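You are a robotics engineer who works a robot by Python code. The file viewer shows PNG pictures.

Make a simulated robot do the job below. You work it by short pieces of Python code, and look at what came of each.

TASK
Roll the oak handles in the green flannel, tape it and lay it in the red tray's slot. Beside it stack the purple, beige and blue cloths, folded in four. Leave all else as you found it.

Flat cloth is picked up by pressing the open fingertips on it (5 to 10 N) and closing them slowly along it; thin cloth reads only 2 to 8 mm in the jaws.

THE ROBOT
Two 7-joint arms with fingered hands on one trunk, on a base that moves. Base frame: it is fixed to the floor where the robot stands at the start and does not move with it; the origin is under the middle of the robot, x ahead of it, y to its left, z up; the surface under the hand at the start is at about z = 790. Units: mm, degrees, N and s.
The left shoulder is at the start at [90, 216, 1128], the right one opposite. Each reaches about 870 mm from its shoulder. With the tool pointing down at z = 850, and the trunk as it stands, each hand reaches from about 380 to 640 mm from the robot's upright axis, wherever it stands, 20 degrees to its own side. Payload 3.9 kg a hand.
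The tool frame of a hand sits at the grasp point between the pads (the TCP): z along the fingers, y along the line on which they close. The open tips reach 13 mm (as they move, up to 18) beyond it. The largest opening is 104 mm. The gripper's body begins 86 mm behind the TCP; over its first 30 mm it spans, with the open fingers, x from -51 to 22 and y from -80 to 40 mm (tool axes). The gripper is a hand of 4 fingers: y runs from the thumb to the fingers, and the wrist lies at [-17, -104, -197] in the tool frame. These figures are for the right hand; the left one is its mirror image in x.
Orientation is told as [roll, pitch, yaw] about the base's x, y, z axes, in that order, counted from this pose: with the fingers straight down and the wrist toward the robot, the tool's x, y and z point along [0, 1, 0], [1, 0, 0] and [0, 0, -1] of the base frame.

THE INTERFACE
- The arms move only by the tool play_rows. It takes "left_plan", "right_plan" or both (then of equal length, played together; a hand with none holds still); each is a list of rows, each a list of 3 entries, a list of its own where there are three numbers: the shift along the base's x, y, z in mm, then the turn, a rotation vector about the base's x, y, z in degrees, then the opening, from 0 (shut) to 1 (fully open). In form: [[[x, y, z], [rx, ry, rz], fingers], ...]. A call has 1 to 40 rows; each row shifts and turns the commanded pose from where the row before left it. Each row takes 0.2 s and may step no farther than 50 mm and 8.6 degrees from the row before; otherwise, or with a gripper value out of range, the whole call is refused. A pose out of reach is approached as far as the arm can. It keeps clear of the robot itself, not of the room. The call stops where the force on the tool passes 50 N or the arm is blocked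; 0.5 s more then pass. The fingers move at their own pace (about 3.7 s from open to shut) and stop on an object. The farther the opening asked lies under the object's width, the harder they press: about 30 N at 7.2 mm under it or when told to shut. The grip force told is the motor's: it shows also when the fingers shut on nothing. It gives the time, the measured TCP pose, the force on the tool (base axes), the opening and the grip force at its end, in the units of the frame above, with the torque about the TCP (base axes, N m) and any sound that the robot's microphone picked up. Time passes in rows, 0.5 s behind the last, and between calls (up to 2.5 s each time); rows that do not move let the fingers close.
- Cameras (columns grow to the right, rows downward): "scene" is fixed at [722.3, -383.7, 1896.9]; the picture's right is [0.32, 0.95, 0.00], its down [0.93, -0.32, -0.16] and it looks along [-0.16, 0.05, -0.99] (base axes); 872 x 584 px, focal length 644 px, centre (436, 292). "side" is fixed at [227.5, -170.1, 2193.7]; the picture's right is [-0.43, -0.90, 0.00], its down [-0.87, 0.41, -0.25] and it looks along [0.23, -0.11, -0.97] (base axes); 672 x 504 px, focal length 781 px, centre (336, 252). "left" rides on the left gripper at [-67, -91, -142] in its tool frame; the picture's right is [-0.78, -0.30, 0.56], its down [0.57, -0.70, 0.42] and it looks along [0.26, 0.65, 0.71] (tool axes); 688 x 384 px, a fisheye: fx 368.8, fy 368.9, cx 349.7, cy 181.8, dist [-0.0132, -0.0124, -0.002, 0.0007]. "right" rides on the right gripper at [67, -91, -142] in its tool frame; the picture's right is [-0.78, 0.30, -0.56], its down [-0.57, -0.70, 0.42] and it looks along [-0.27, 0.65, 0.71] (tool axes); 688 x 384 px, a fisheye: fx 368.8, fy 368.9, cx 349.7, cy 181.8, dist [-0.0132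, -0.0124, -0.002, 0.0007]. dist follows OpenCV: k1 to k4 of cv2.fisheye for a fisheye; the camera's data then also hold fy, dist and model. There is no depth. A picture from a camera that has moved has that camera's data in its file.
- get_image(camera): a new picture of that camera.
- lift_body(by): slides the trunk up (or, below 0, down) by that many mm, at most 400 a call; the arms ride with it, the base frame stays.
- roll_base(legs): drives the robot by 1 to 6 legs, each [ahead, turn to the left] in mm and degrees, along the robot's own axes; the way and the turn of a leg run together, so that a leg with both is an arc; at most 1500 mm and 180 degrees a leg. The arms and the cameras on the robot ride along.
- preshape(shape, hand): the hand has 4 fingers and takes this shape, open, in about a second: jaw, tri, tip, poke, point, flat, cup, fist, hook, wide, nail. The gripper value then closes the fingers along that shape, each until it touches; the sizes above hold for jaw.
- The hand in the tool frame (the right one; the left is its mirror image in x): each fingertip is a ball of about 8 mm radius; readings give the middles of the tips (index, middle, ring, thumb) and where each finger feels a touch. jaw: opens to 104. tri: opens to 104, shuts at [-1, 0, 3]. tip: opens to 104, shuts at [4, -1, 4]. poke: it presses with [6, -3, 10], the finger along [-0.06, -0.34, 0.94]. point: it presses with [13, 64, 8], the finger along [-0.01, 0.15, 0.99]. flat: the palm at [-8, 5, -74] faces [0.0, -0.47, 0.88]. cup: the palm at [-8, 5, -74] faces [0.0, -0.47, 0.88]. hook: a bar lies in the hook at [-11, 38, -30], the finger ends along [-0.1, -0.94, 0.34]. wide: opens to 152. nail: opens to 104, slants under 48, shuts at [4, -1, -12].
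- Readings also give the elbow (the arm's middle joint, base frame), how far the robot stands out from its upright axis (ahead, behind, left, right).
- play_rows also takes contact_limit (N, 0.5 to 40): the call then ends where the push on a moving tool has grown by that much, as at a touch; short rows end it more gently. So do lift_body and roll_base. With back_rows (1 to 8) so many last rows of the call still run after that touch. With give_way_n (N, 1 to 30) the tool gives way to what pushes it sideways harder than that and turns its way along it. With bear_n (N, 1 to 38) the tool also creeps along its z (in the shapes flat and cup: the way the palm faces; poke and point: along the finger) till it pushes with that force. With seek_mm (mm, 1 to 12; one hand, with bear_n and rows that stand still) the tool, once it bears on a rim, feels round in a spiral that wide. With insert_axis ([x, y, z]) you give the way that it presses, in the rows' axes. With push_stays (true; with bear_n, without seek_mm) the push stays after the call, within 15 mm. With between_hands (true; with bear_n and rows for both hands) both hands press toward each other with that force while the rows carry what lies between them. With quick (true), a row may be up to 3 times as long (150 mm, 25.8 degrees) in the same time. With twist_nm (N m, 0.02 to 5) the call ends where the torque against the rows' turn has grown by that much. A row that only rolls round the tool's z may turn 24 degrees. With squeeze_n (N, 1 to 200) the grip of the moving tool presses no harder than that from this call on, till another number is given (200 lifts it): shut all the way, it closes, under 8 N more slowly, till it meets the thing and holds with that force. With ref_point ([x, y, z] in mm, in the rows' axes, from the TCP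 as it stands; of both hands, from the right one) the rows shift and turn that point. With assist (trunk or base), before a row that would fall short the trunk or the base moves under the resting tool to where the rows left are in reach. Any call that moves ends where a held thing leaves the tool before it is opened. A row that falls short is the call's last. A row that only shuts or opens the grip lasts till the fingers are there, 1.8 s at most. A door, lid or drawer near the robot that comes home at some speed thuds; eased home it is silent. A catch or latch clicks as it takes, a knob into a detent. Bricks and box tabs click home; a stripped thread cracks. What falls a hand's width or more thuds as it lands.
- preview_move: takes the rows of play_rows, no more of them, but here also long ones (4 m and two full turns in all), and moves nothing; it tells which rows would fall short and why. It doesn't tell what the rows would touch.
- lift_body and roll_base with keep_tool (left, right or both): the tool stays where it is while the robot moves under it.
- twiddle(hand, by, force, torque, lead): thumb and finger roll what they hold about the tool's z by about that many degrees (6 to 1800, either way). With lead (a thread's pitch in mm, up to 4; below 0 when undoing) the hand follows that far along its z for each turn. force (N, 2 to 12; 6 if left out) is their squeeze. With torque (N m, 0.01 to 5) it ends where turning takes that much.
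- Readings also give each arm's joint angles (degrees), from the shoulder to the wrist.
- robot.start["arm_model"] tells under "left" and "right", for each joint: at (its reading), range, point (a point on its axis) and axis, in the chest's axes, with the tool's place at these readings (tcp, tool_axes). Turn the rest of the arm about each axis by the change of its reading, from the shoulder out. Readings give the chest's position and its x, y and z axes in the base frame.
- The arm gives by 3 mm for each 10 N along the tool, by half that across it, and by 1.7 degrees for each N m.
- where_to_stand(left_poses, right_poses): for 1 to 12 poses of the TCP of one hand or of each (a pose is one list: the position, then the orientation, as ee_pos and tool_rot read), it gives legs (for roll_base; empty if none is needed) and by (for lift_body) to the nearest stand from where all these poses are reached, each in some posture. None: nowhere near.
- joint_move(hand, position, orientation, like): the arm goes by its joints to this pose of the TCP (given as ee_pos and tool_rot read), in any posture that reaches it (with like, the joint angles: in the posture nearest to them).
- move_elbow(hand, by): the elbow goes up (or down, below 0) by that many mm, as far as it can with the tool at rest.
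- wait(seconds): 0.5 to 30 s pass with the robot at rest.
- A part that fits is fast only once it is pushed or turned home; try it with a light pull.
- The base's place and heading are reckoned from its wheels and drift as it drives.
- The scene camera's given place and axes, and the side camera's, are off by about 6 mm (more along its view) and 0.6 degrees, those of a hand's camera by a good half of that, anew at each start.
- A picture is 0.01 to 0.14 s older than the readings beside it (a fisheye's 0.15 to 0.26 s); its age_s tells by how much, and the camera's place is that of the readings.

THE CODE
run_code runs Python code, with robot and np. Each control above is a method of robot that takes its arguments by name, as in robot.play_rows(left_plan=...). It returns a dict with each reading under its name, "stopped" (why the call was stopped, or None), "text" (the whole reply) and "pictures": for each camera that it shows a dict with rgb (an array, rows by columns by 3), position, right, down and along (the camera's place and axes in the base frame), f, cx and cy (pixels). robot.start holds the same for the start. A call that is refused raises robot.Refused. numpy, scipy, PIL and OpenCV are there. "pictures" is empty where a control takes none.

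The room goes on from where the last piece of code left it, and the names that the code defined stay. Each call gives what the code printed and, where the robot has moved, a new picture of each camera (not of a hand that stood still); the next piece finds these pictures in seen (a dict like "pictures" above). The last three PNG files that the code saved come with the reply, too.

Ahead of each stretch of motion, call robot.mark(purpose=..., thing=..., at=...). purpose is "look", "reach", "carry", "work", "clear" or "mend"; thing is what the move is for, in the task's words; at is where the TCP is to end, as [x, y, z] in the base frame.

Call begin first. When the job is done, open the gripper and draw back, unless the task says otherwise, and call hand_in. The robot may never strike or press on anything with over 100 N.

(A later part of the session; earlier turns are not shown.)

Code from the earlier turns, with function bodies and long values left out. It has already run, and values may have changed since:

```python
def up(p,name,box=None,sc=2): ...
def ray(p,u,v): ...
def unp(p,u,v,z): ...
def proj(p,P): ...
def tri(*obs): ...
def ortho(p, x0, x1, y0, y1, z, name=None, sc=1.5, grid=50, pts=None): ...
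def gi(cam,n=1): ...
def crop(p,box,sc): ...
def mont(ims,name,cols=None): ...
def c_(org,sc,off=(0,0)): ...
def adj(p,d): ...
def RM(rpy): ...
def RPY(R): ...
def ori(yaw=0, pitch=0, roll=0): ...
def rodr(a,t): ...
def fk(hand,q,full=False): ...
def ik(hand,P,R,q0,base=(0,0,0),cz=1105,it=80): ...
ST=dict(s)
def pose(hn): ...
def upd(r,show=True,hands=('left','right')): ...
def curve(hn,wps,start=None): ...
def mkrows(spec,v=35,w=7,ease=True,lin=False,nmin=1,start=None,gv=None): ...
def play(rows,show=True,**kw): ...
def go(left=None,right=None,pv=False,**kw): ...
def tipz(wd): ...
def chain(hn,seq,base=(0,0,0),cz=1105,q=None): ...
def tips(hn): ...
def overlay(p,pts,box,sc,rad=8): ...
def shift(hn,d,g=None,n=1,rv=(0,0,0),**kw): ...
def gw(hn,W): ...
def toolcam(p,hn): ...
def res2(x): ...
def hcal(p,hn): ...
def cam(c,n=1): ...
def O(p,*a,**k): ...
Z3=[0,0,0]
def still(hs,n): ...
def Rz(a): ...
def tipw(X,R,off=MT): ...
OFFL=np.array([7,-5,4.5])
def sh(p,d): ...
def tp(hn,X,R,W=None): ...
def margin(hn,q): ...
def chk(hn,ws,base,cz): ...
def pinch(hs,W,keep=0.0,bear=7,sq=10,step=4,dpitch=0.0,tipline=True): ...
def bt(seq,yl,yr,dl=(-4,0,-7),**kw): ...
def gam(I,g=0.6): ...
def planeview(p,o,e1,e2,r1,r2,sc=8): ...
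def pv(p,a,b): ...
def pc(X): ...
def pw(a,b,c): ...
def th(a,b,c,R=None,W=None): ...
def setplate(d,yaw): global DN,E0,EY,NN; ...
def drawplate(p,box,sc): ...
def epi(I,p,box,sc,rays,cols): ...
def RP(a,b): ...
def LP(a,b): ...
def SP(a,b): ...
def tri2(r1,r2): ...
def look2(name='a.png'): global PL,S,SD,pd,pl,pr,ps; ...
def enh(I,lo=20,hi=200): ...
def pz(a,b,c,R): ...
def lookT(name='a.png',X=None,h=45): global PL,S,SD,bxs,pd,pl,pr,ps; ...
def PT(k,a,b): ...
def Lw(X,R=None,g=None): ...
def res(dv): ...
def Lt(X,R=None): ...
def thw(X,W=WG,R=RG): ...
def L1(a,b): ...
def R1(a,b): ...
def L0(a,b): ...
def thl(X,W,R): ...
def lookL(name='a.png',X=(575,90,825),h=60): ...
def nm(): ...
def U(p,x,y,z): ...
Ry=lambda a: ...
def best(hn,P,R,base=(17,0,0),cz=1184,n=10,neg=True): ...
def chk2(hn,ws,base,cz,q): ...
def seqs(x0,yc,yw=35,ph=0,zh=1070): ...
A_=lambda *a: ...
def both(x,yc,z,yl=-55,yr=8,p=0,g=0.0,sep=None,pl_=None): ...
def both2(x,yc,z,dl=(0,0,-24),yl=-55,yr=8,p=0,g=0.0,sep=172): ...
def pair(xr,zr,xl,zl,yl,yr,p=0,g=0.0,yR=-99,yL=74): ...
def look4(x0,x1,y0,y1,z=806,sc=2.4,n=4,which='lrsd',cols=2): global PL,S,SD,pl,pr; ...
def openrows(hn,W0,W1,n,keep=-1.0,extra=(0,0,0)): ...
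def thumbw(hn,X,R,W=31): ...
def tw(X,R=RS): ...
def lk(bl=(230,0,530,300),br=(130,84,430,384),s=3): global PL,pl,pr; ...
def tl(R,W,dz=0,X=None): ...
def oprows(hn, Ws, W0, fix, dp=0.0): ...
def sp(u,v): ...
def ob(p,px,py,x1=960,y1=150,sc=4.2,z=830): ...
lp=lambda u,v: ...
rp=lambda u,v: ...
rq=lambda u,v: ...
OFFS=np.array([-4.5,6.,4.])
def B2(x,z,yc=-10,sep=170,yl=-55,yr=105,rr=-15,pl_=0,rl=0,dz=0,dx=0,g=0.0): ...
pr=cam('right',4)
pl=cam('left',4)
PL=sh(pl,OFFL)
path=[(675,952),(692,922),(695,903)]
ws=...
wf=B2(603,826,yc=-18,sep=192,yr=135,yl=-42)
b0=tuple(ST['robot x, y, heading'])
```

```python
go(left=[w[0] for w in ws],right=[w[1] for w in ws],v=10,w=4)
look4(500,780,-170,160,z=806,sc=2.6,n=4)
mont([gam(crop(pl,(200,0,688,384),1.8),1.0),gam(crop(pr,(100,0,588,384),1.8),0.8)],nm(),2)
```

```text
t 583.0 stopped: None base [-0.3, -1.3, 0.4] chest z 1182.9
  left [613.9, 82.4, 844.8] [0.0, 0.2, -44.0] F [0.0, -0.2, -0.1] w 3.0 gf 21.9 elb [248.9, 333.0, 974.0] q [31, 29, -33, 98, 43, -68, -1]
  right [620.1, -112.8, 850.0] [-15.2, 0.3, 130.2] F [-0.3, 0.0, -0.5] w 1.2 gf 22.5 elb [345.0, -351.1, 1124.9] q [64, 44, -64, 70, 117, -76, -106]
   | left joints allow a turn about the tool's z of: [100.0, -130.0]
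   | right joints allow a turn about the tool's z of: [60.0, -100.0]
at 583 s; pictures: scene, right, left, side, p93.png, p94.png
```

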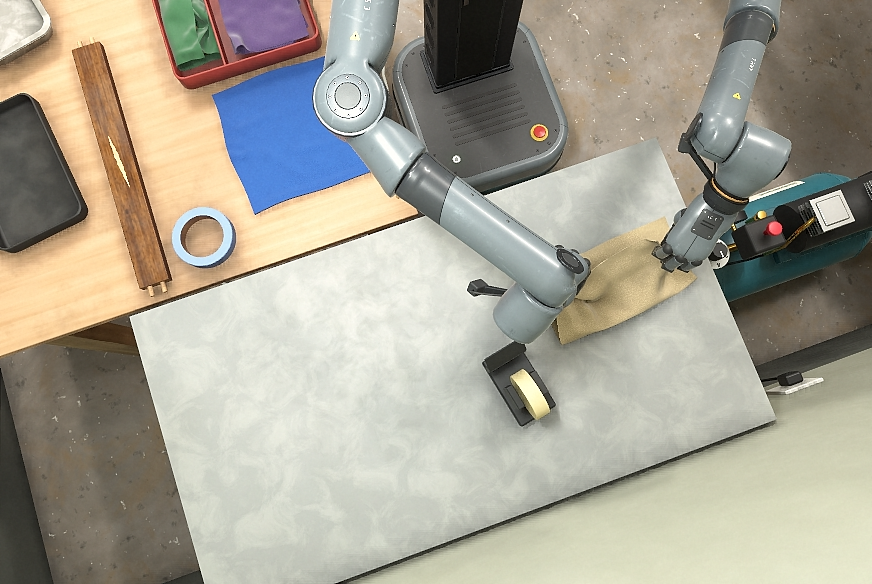

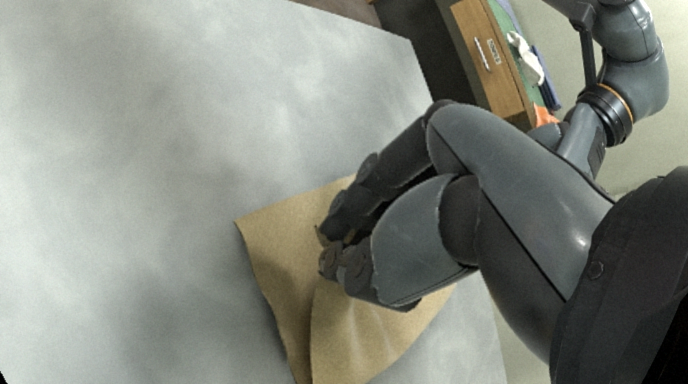

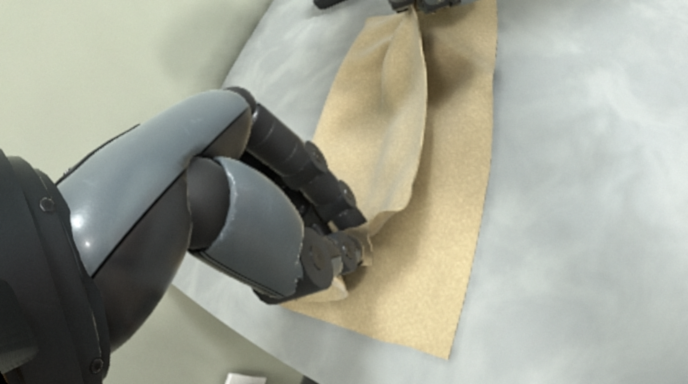

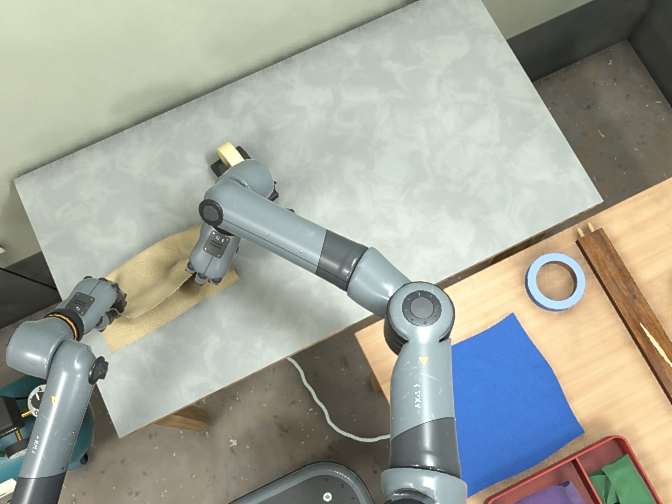

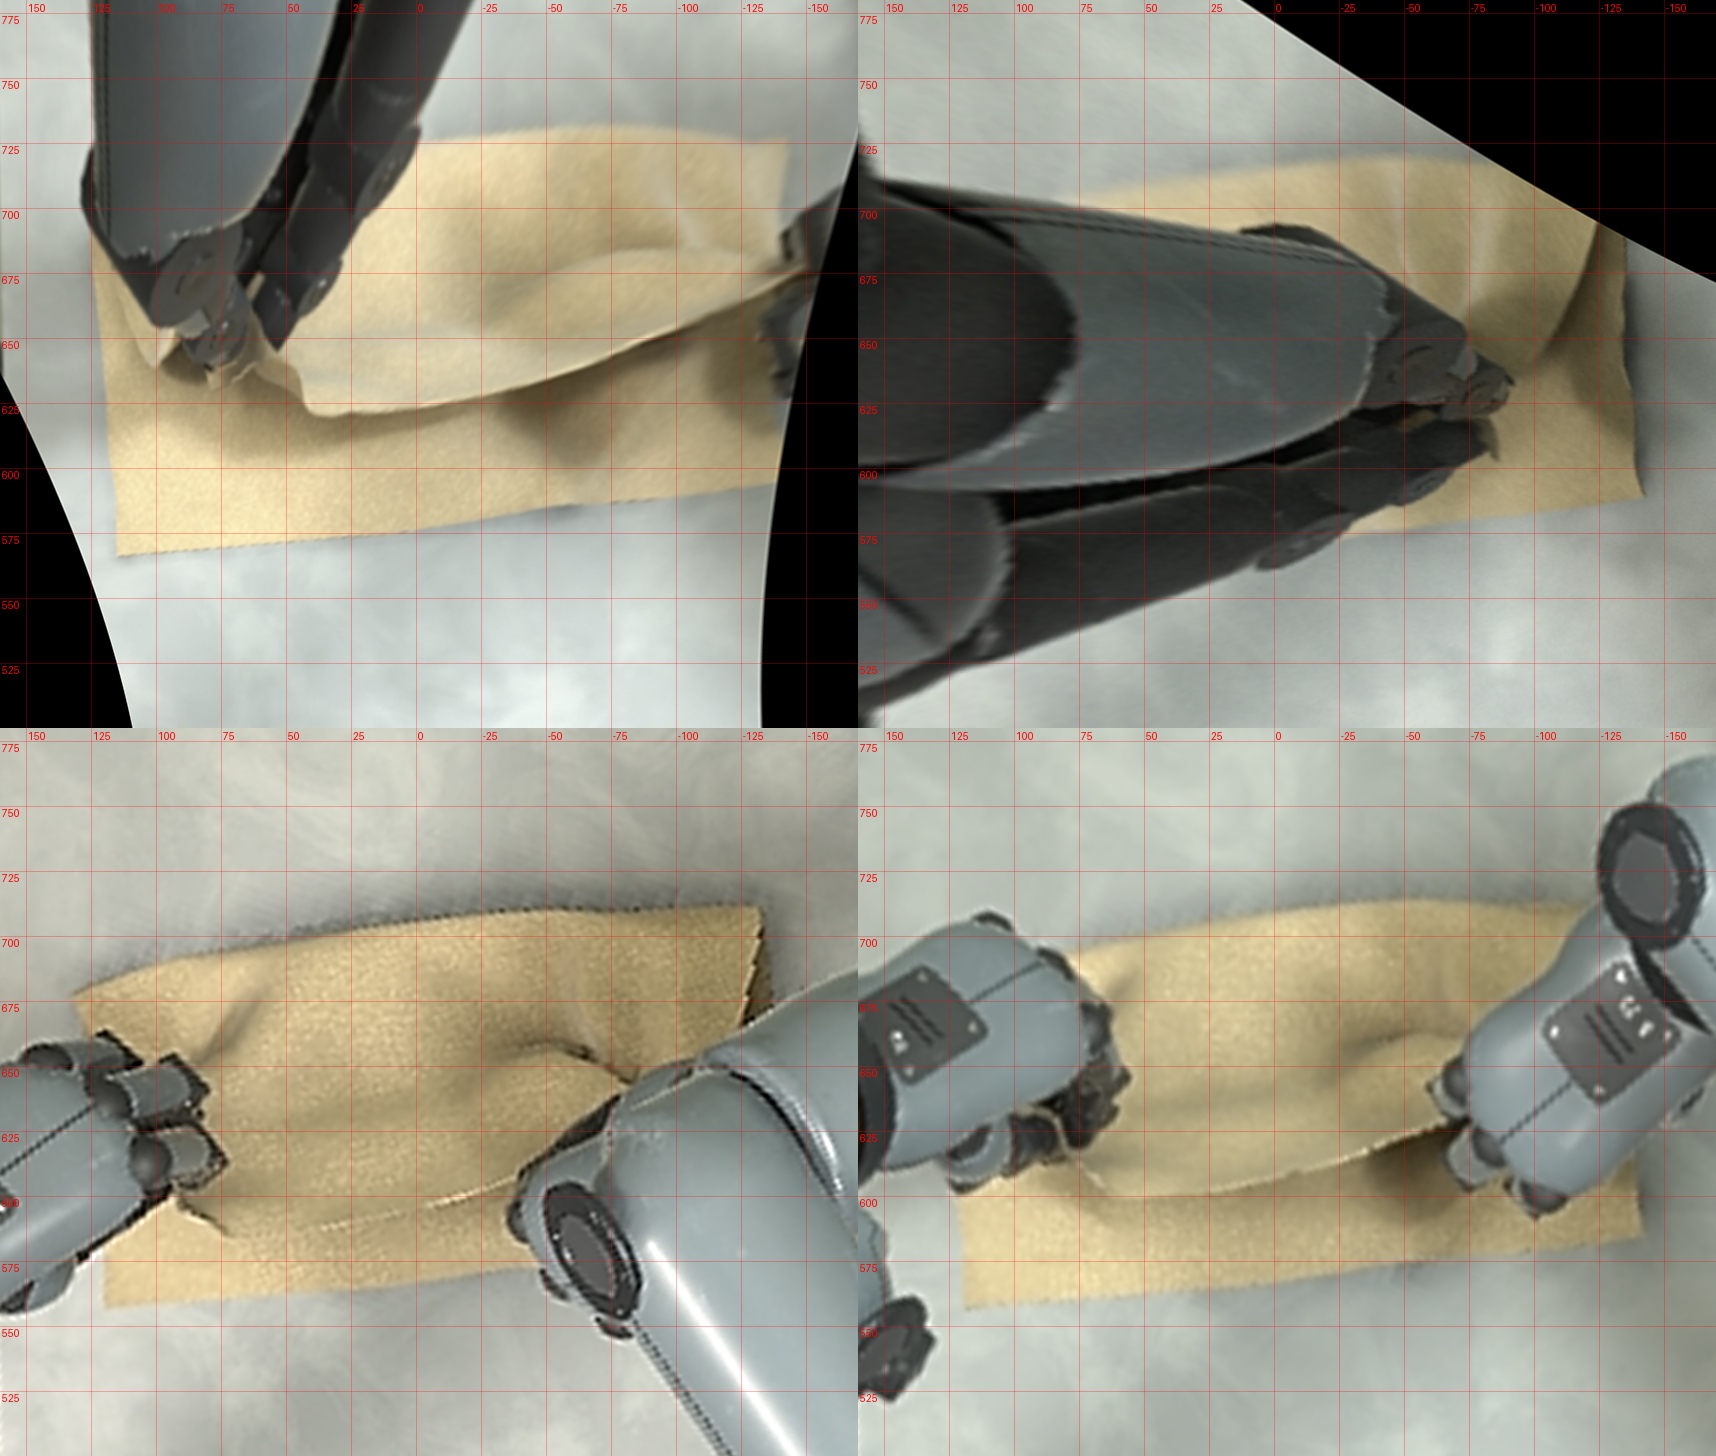

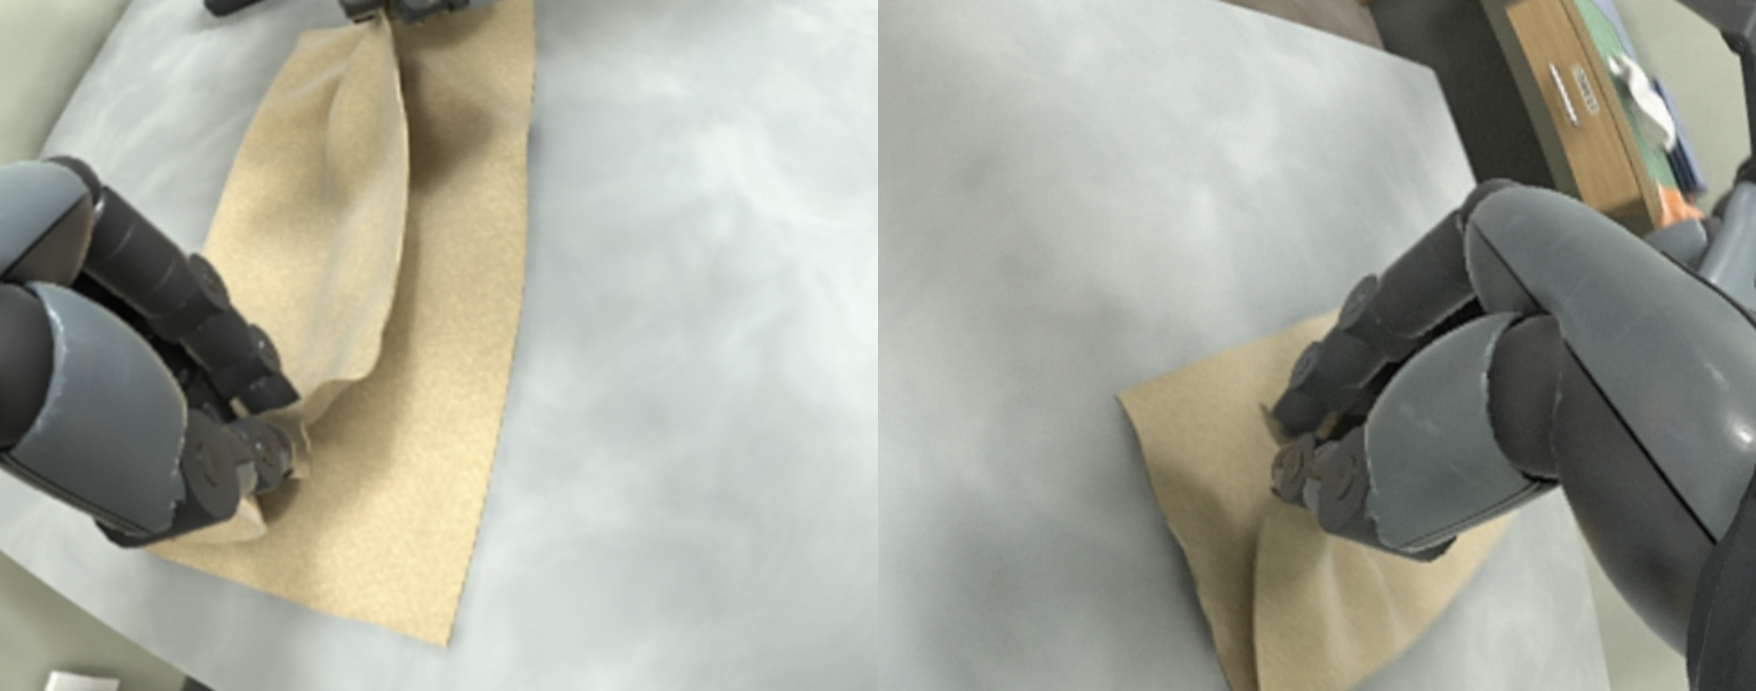

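```python
wf=B2(606,828,yc=-19,sep=197,yr=135,yl=-42,dx=-3)
go(left=[wf[0]],right=[wf[1]],v=7,w=3)
look4(500,780,-170,160,z=806,sc=2.6,n=4,which='sd')
mont([gam(crop(pl,(200,0,688,384),1.8),1.0),gam(crop(pr,(100,0,588,384),1.8),0.8)],nm(),2)
```

```text
t 584.8 stopped: None base [-0.3, -1.3, 0.4] chest z 1182.9
  left [595.4, 83.5, 824.1] [0.0, 0.1, -42.1] F [-0.1, -0.6, -0.2] w 3.0 gf 21.7 elb [229.1, 337.8, 961.9] q [26, 29, -34, 101, 39, -67, 1]
  right [605.7, -117.5, 828.1] [-15.0, -0.1, 134.9] F [-0.2, 0.1, -0.4] w 1.2 gf 21.9 elb [342.0, -350.0, 1113.9] q [62, 44, -64, 69, 116, -78, -111]
   | left joints allow a turn about the tool's z of: [120.0, -130.0]
   | right joints allow a turn about the tool's z of: [70.0, -90.0]
at 585 s; pictures: scene, right, left, side, p95.png, p96.png
```

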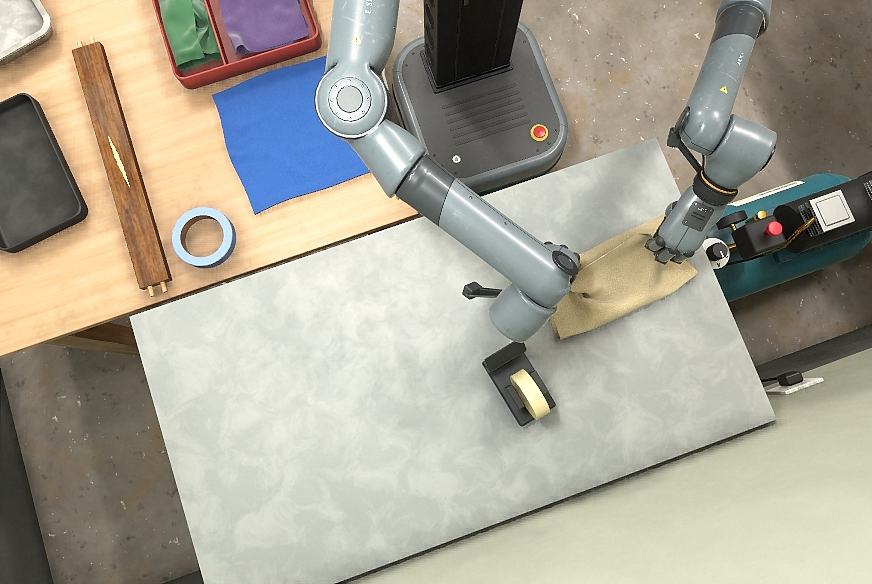

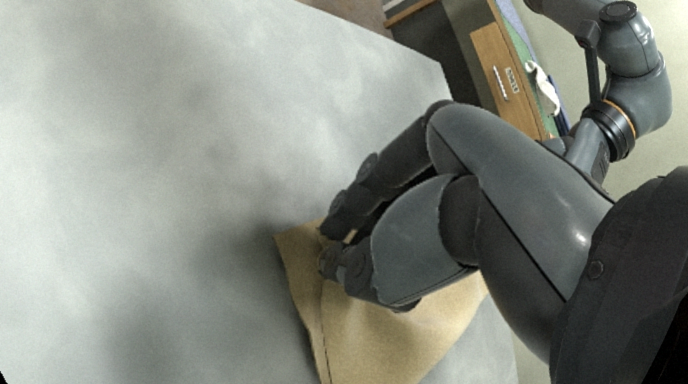

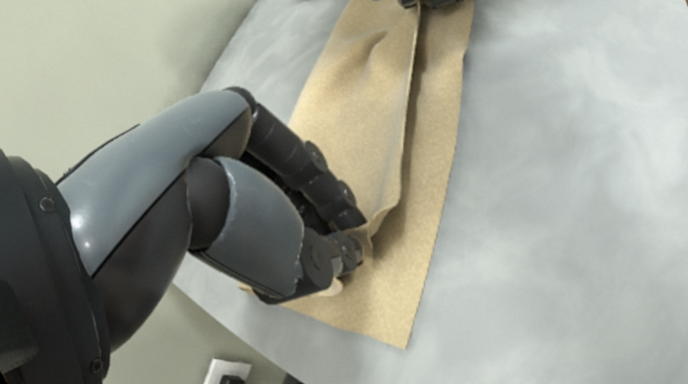

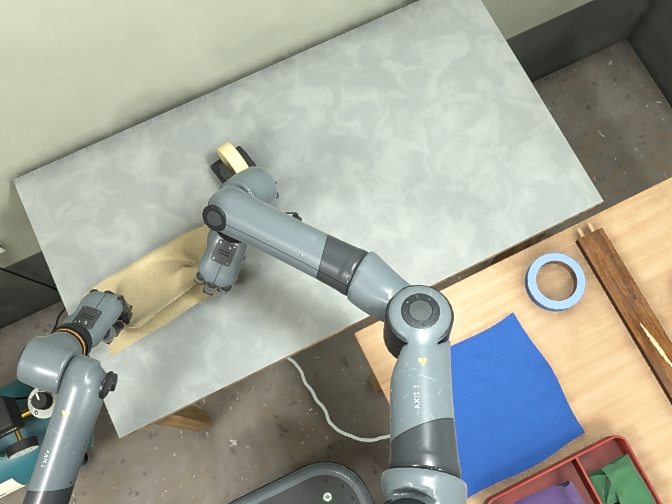

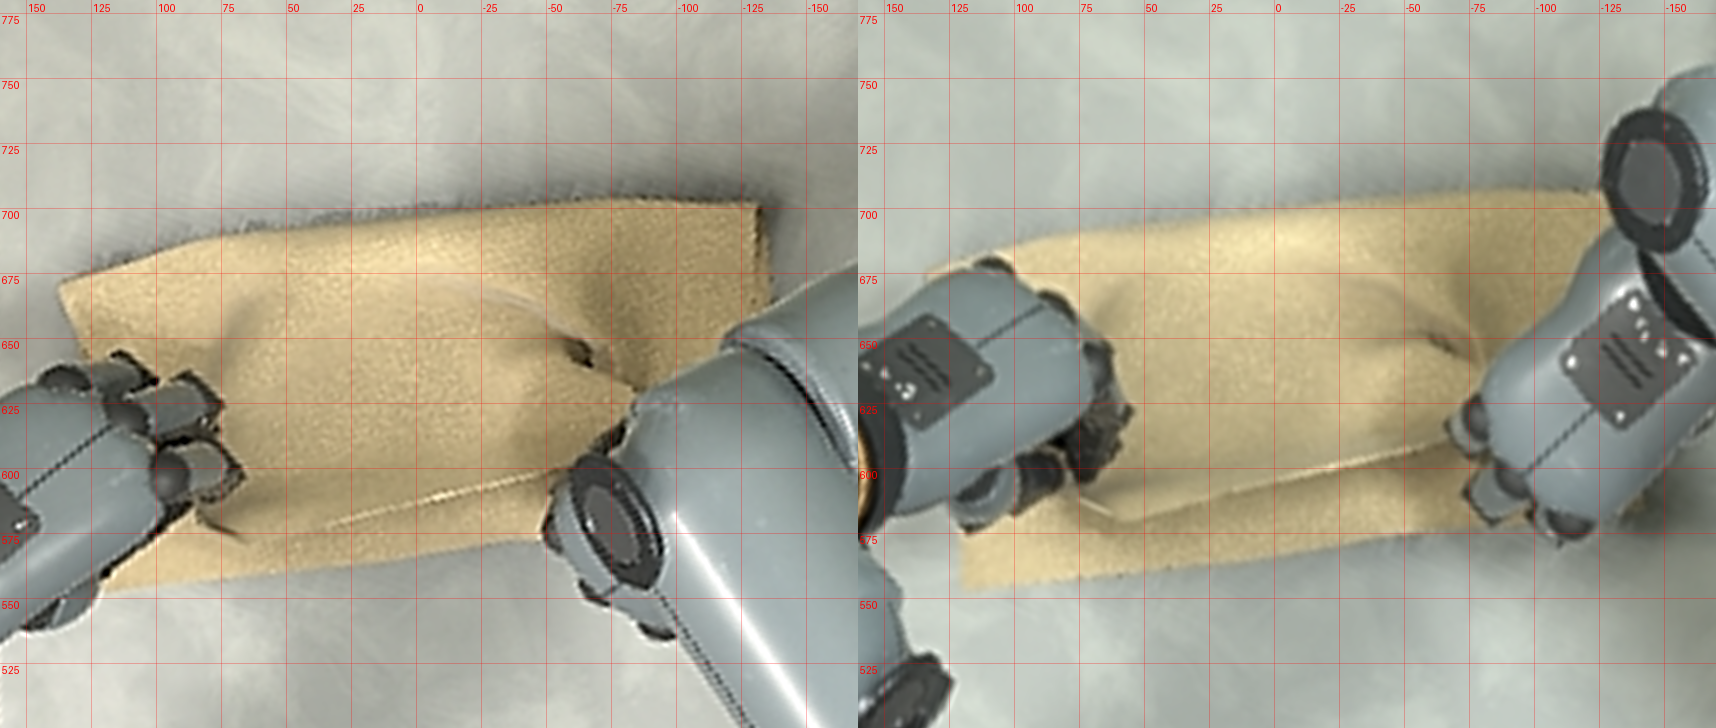

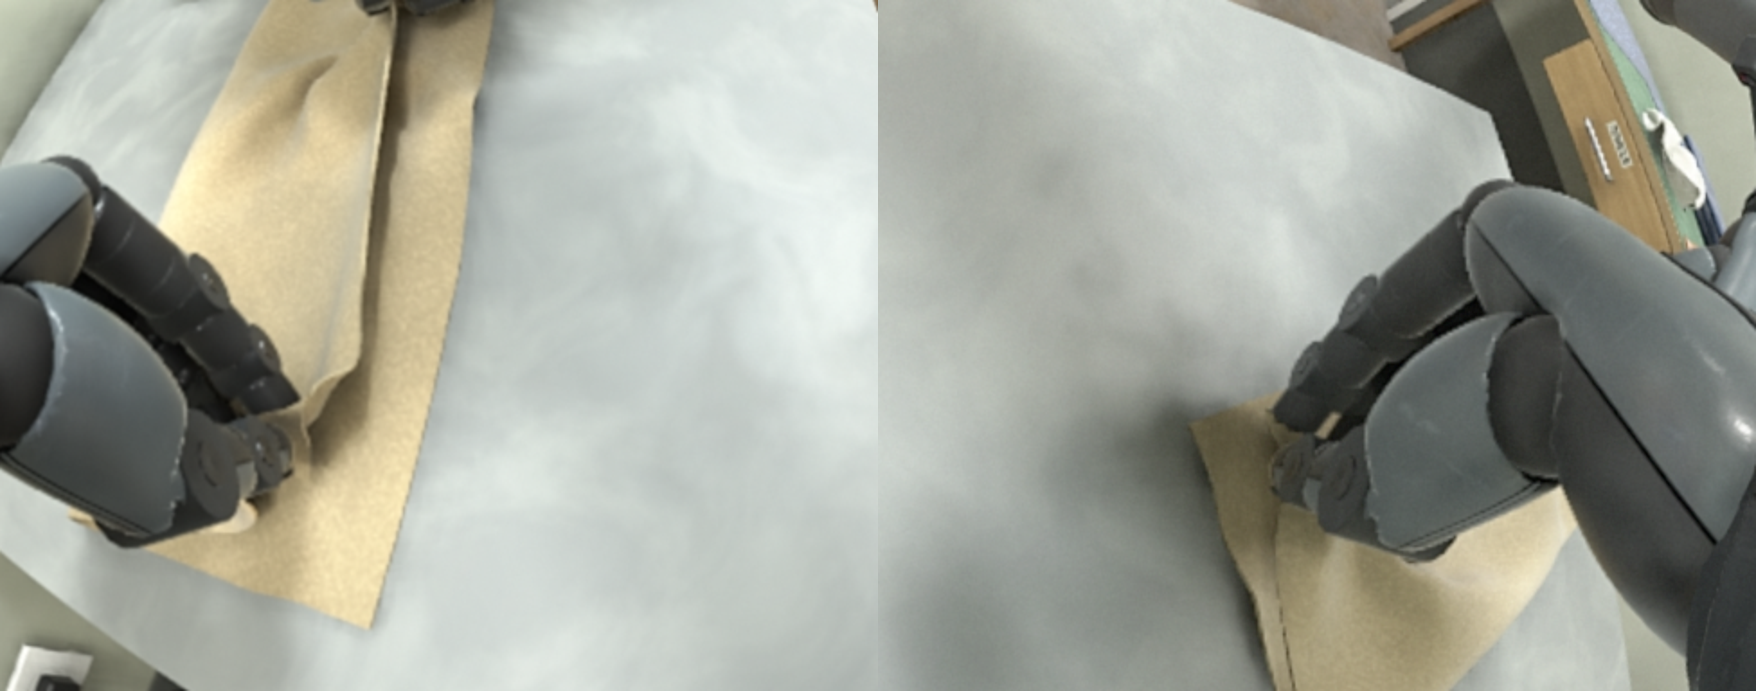

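```python
robot.mark(purpose="clear",thing="beige cloth",at=[600,-125,890])
rows={'left_plan':openrows('left',3,33,6,keep=0.6,extra=(0,0,3)),'right_plan':openrows('right',2,32,6,keep=0.0,extra=(-3,-3,3))}
for k in rows: rows[k]+=[[[0,0,3],Z3,rows[k][-1][2]],[[0,0,6],Z3,rows[k][-1][2]],[[0,0,10],Z3,rows[k][-1][2]],[[0,0,12],Z3,rows[k][-1][2]],[[0,0,12],Z3,rows[k][-1][2]]]
play(rows)
look4(500,780,-170,160,z=806,sc=2.6,n=4)
mont([gam(crop(pl,(200,0,688,384),1.8),1.0),gam(crop(pr,(100,0,588,384),1.8),0.8)],nm(),2)
```

```text
t 587.4 stopped: None base [-0.3, -1.3, 0.4] chest z 1182.8
  left [589.1, 90.2, 870.1] [0.0, 0.1, -42.1] F [-0.2, -0.1, -0.3] w 33.4 gf 0.0 elb [234.1, 348.2, 971.0] q [27, 31, -31, 106, 41, -73, 3]
  right [602.7, -121.0, 873.8] [-15.0, 0.0, 134.9] F [-0.3, -0.1, -0.6] w 32.4 gf 0.1 elb [338.9, -366.2, 1137.2] q [65, 48, -63, 75, 119, -79, -107]
   | left joints allow a turn about the tool's z of: [180.0, -110.0]
   | right joints allow a turn about the tool's z of: [70.0, -90.0]
at 587 s; pictures: scene, right, left, side, p97.png, p98.png
```

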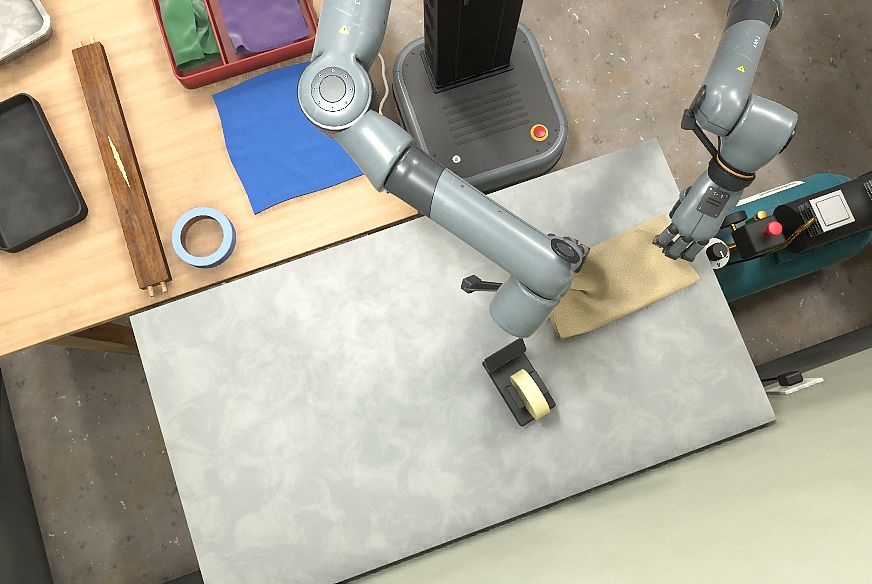

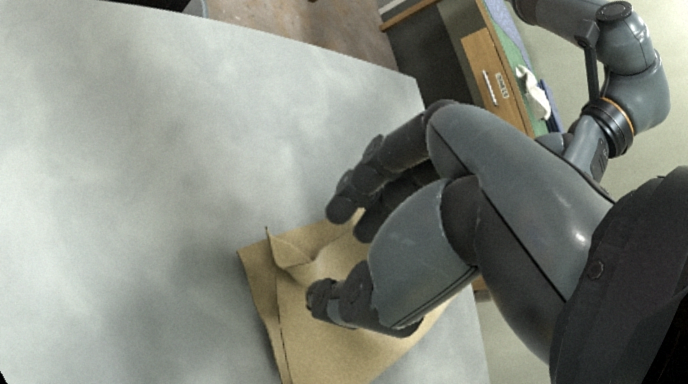

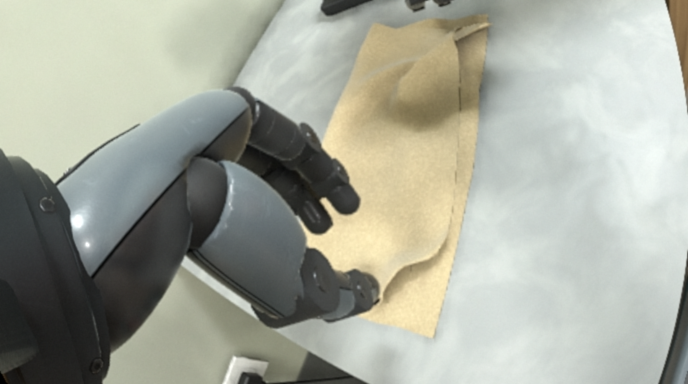

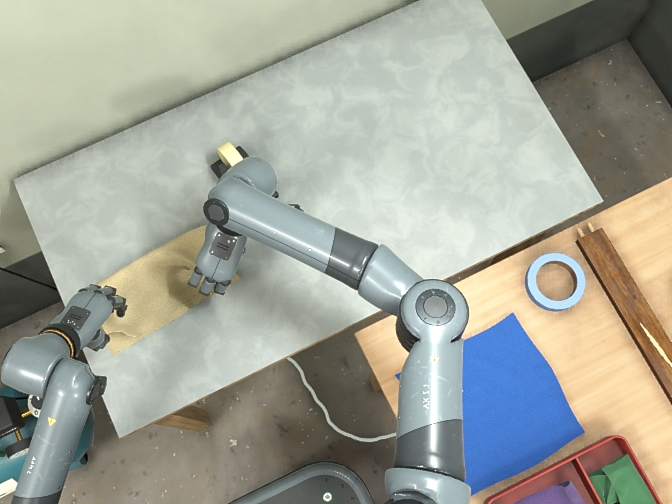

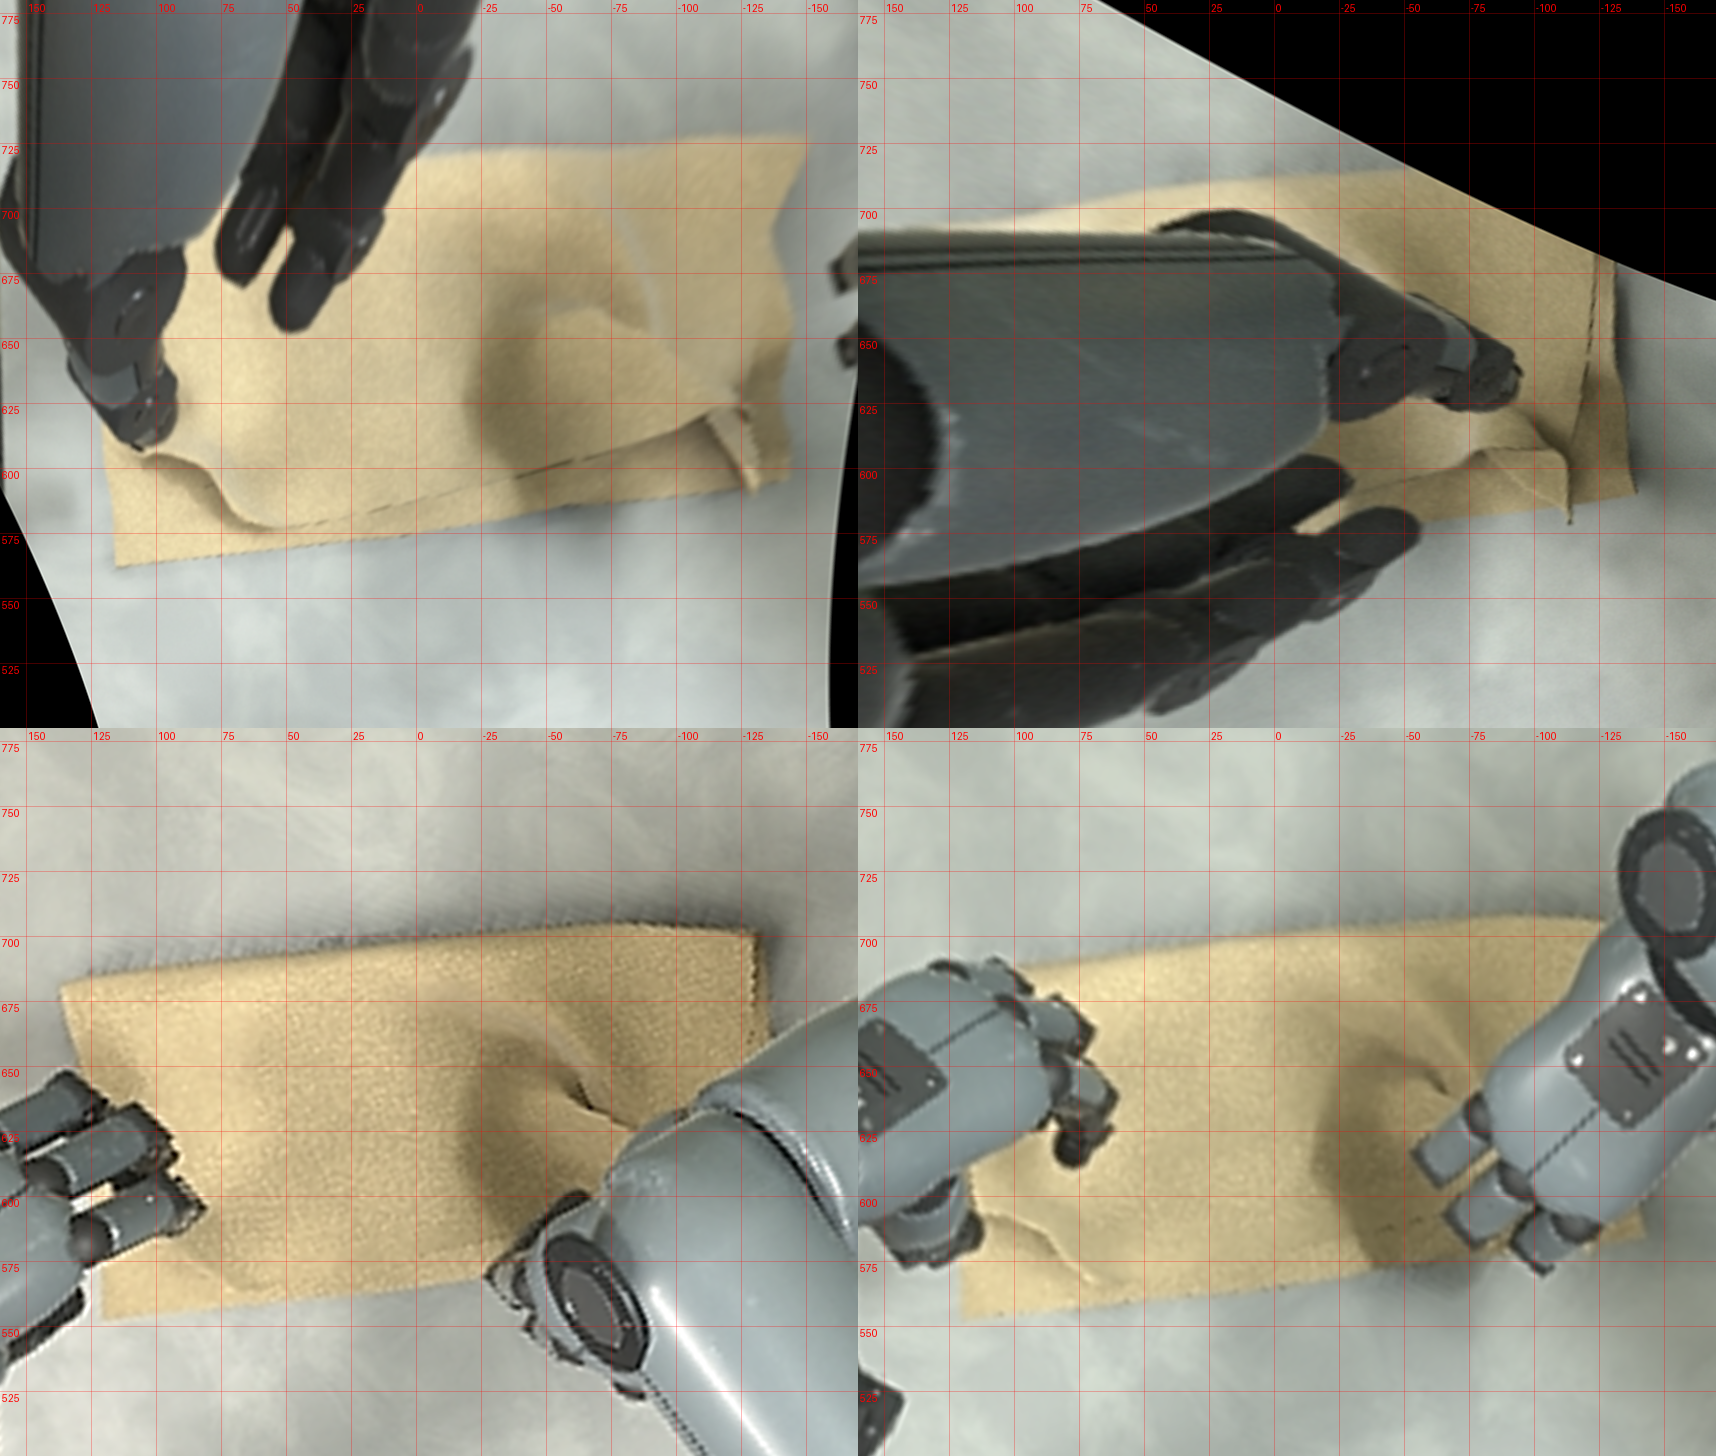

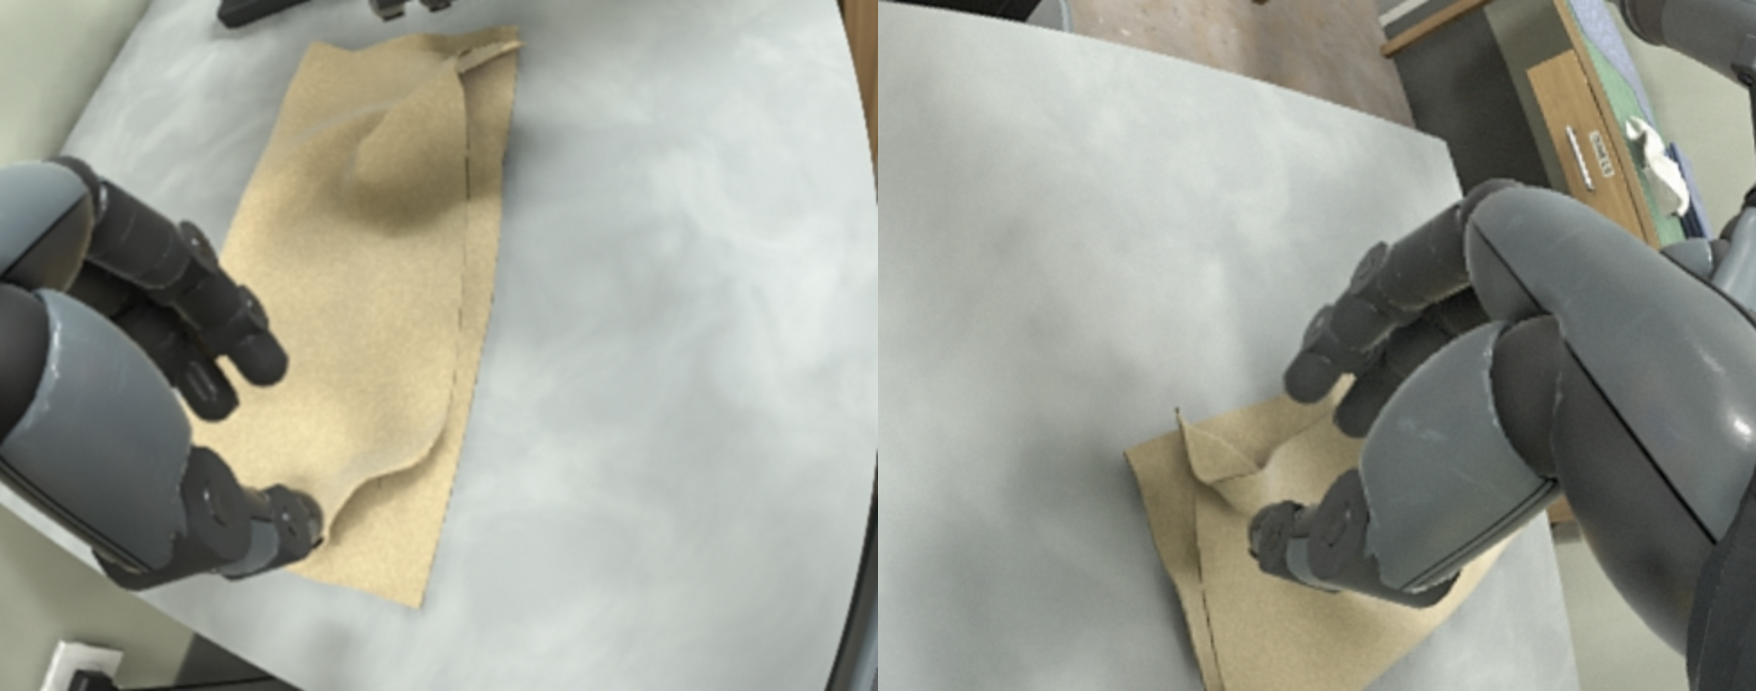

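```python
pr=cam('right',12);pl=cam('left',12);PL=sh(pl,OFFL);S=sh(cam('scene',12),OFFS);SD=sh(cam('side',12),OFFS)
mont([gam(crop(pl,(340,220,470,350),6.5),1.6),gam(crop(pr,(220,200,350,330),6.5),1.0)],nm(),2)
mont([gam(O(p_,540,640,40,150,808,sc=8,grid=25),1.5) for p_ in (PL,SD)],nm(),2)
```

```text
at 587 s; pictures: p99.png, p100.png
```

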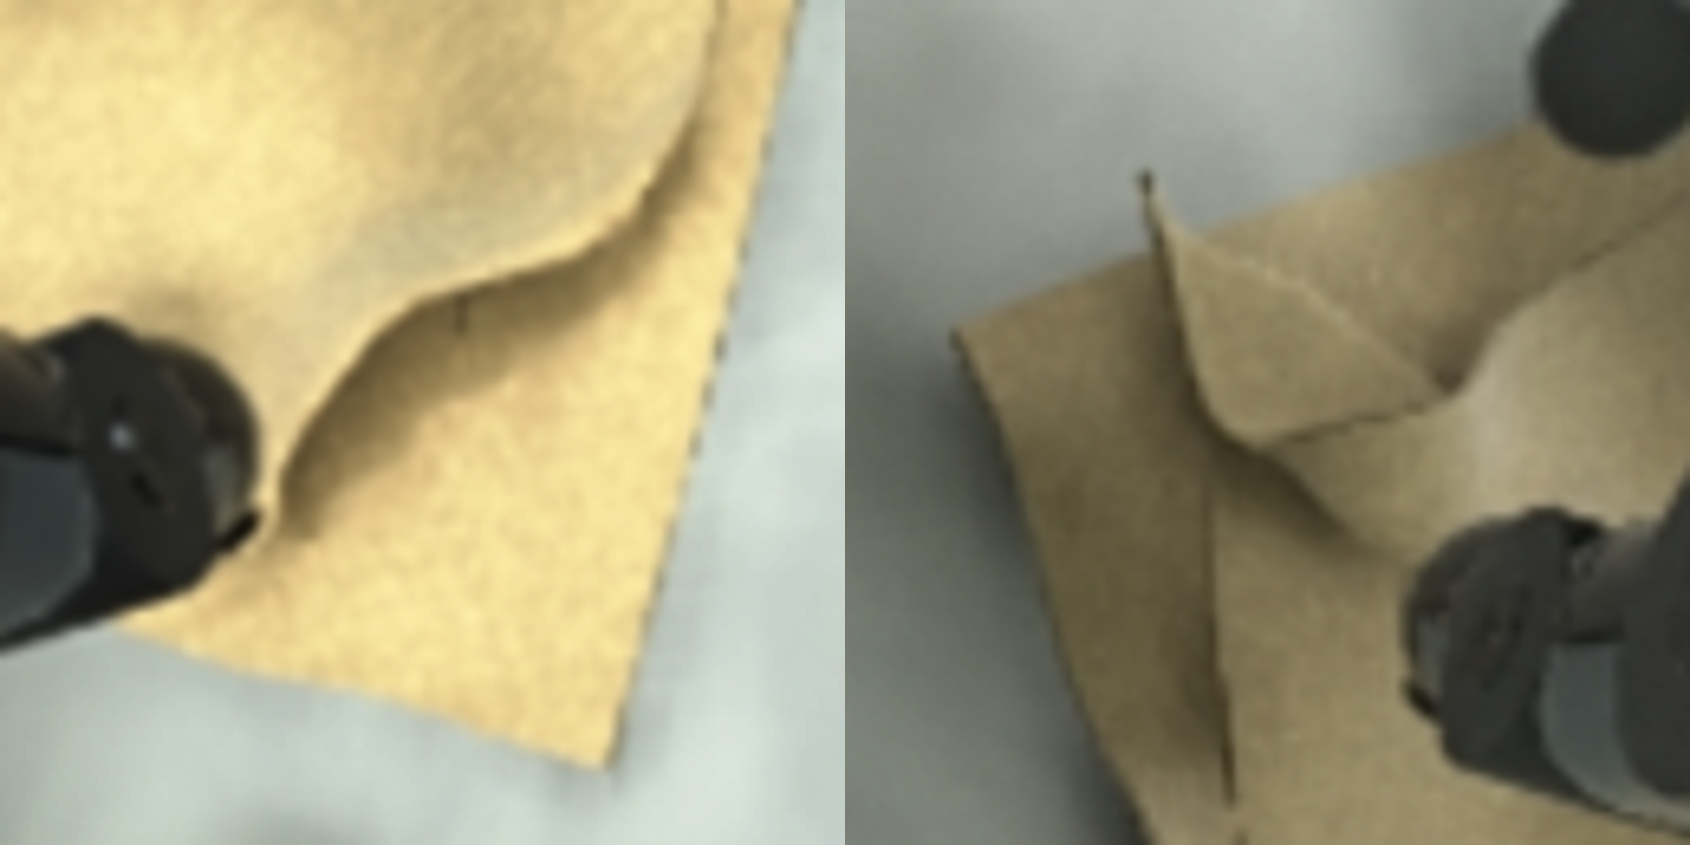

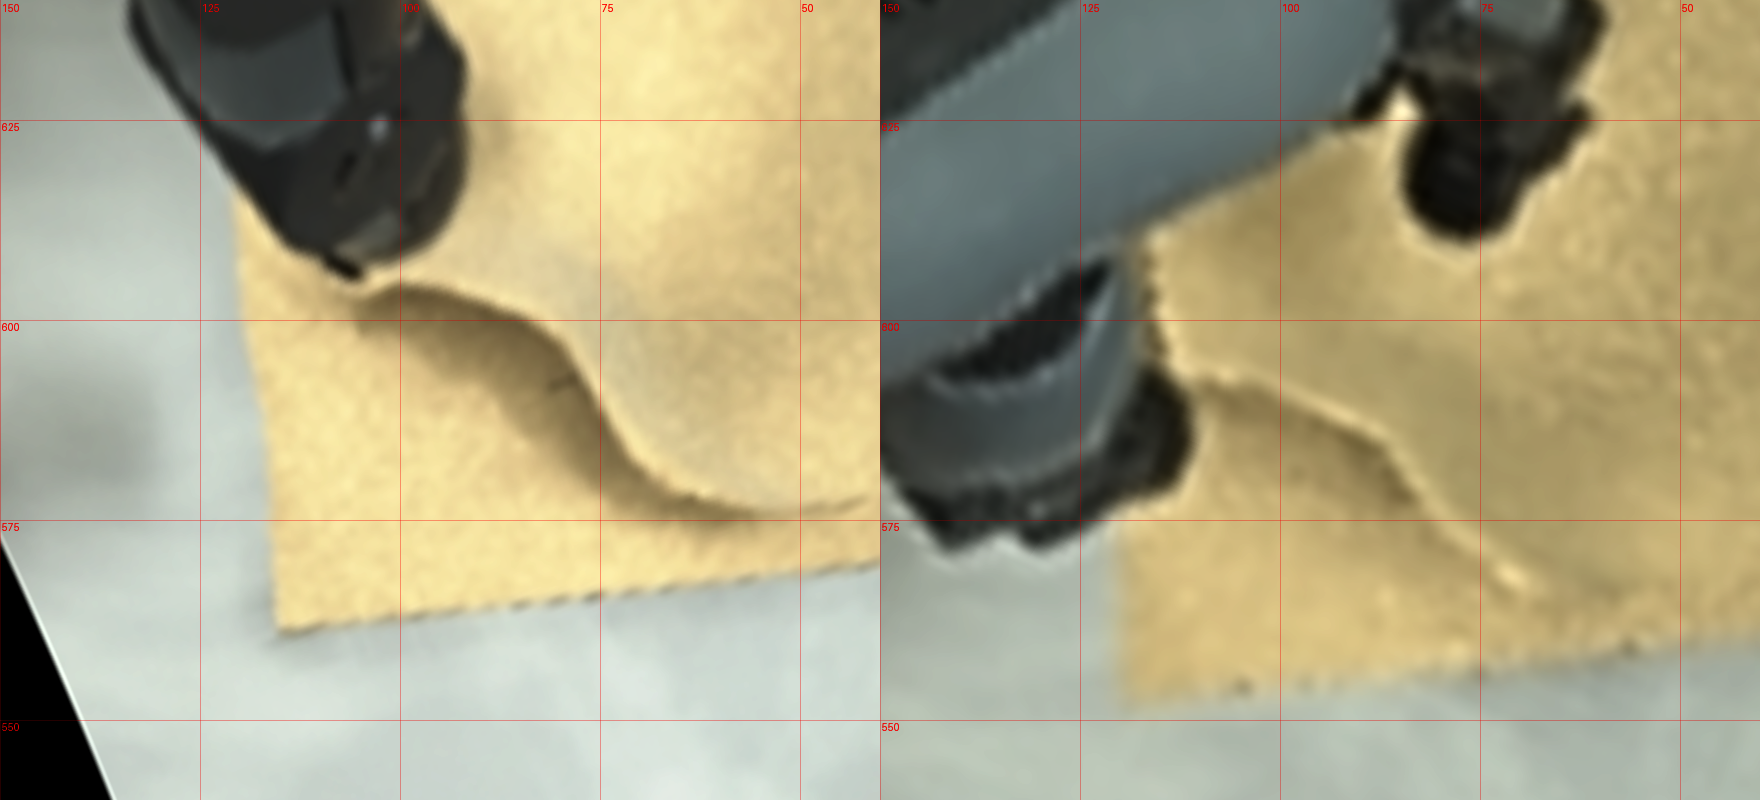

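```python
robot.mark(purpose="reach",thing="beige cloth's middle",at=[635,-3,822])
g=gw('right',50)
Wr=[(A_(620,-55,872),ori(112,0,-6),g),(A_(635,-3,848),ori(96,0,0),g)]
Wl=[(A_(572,175,890),ori(-52,-4,0),gw('left',35)),(A_(560,230,900),ori(-62,-8,0),gw('left',35))]
go(left=Wl,right=Wr,v=25,w=6)
look4(500,780,-170,160,z=806,sc=2.6,n=6)
```

```text
t 589.7 stopped: None base [-0.3, -1.3, 0.4] chest z 1182.2
  left [559.8, 229.8, 899.7] [-0.1, -8.2, -61.4] F [-0.3, -0.1, -0.4] w 35.2 gf 0.0 elb [176.0, 423.9, 997.1] q [16, 46, -9, 109, 78, -74, -35]
  right [635.5, -2.8, 847.5] [0.4, -0.1, 96.1] F [0.0, -0.3, -0.3] w 49.9 gf 0.0 elb [372.0, -281.9, 1128.9] q [71, 32, -70, 63, 112, -61, -62]
   | left joints allow a turn about the tool's z of: [160.0, -140.0]
   | right joints allow a turn about the tool's z of: [30.0, -20.0]
at 590 s; pictures: scene, right, left, side, p101.png
```

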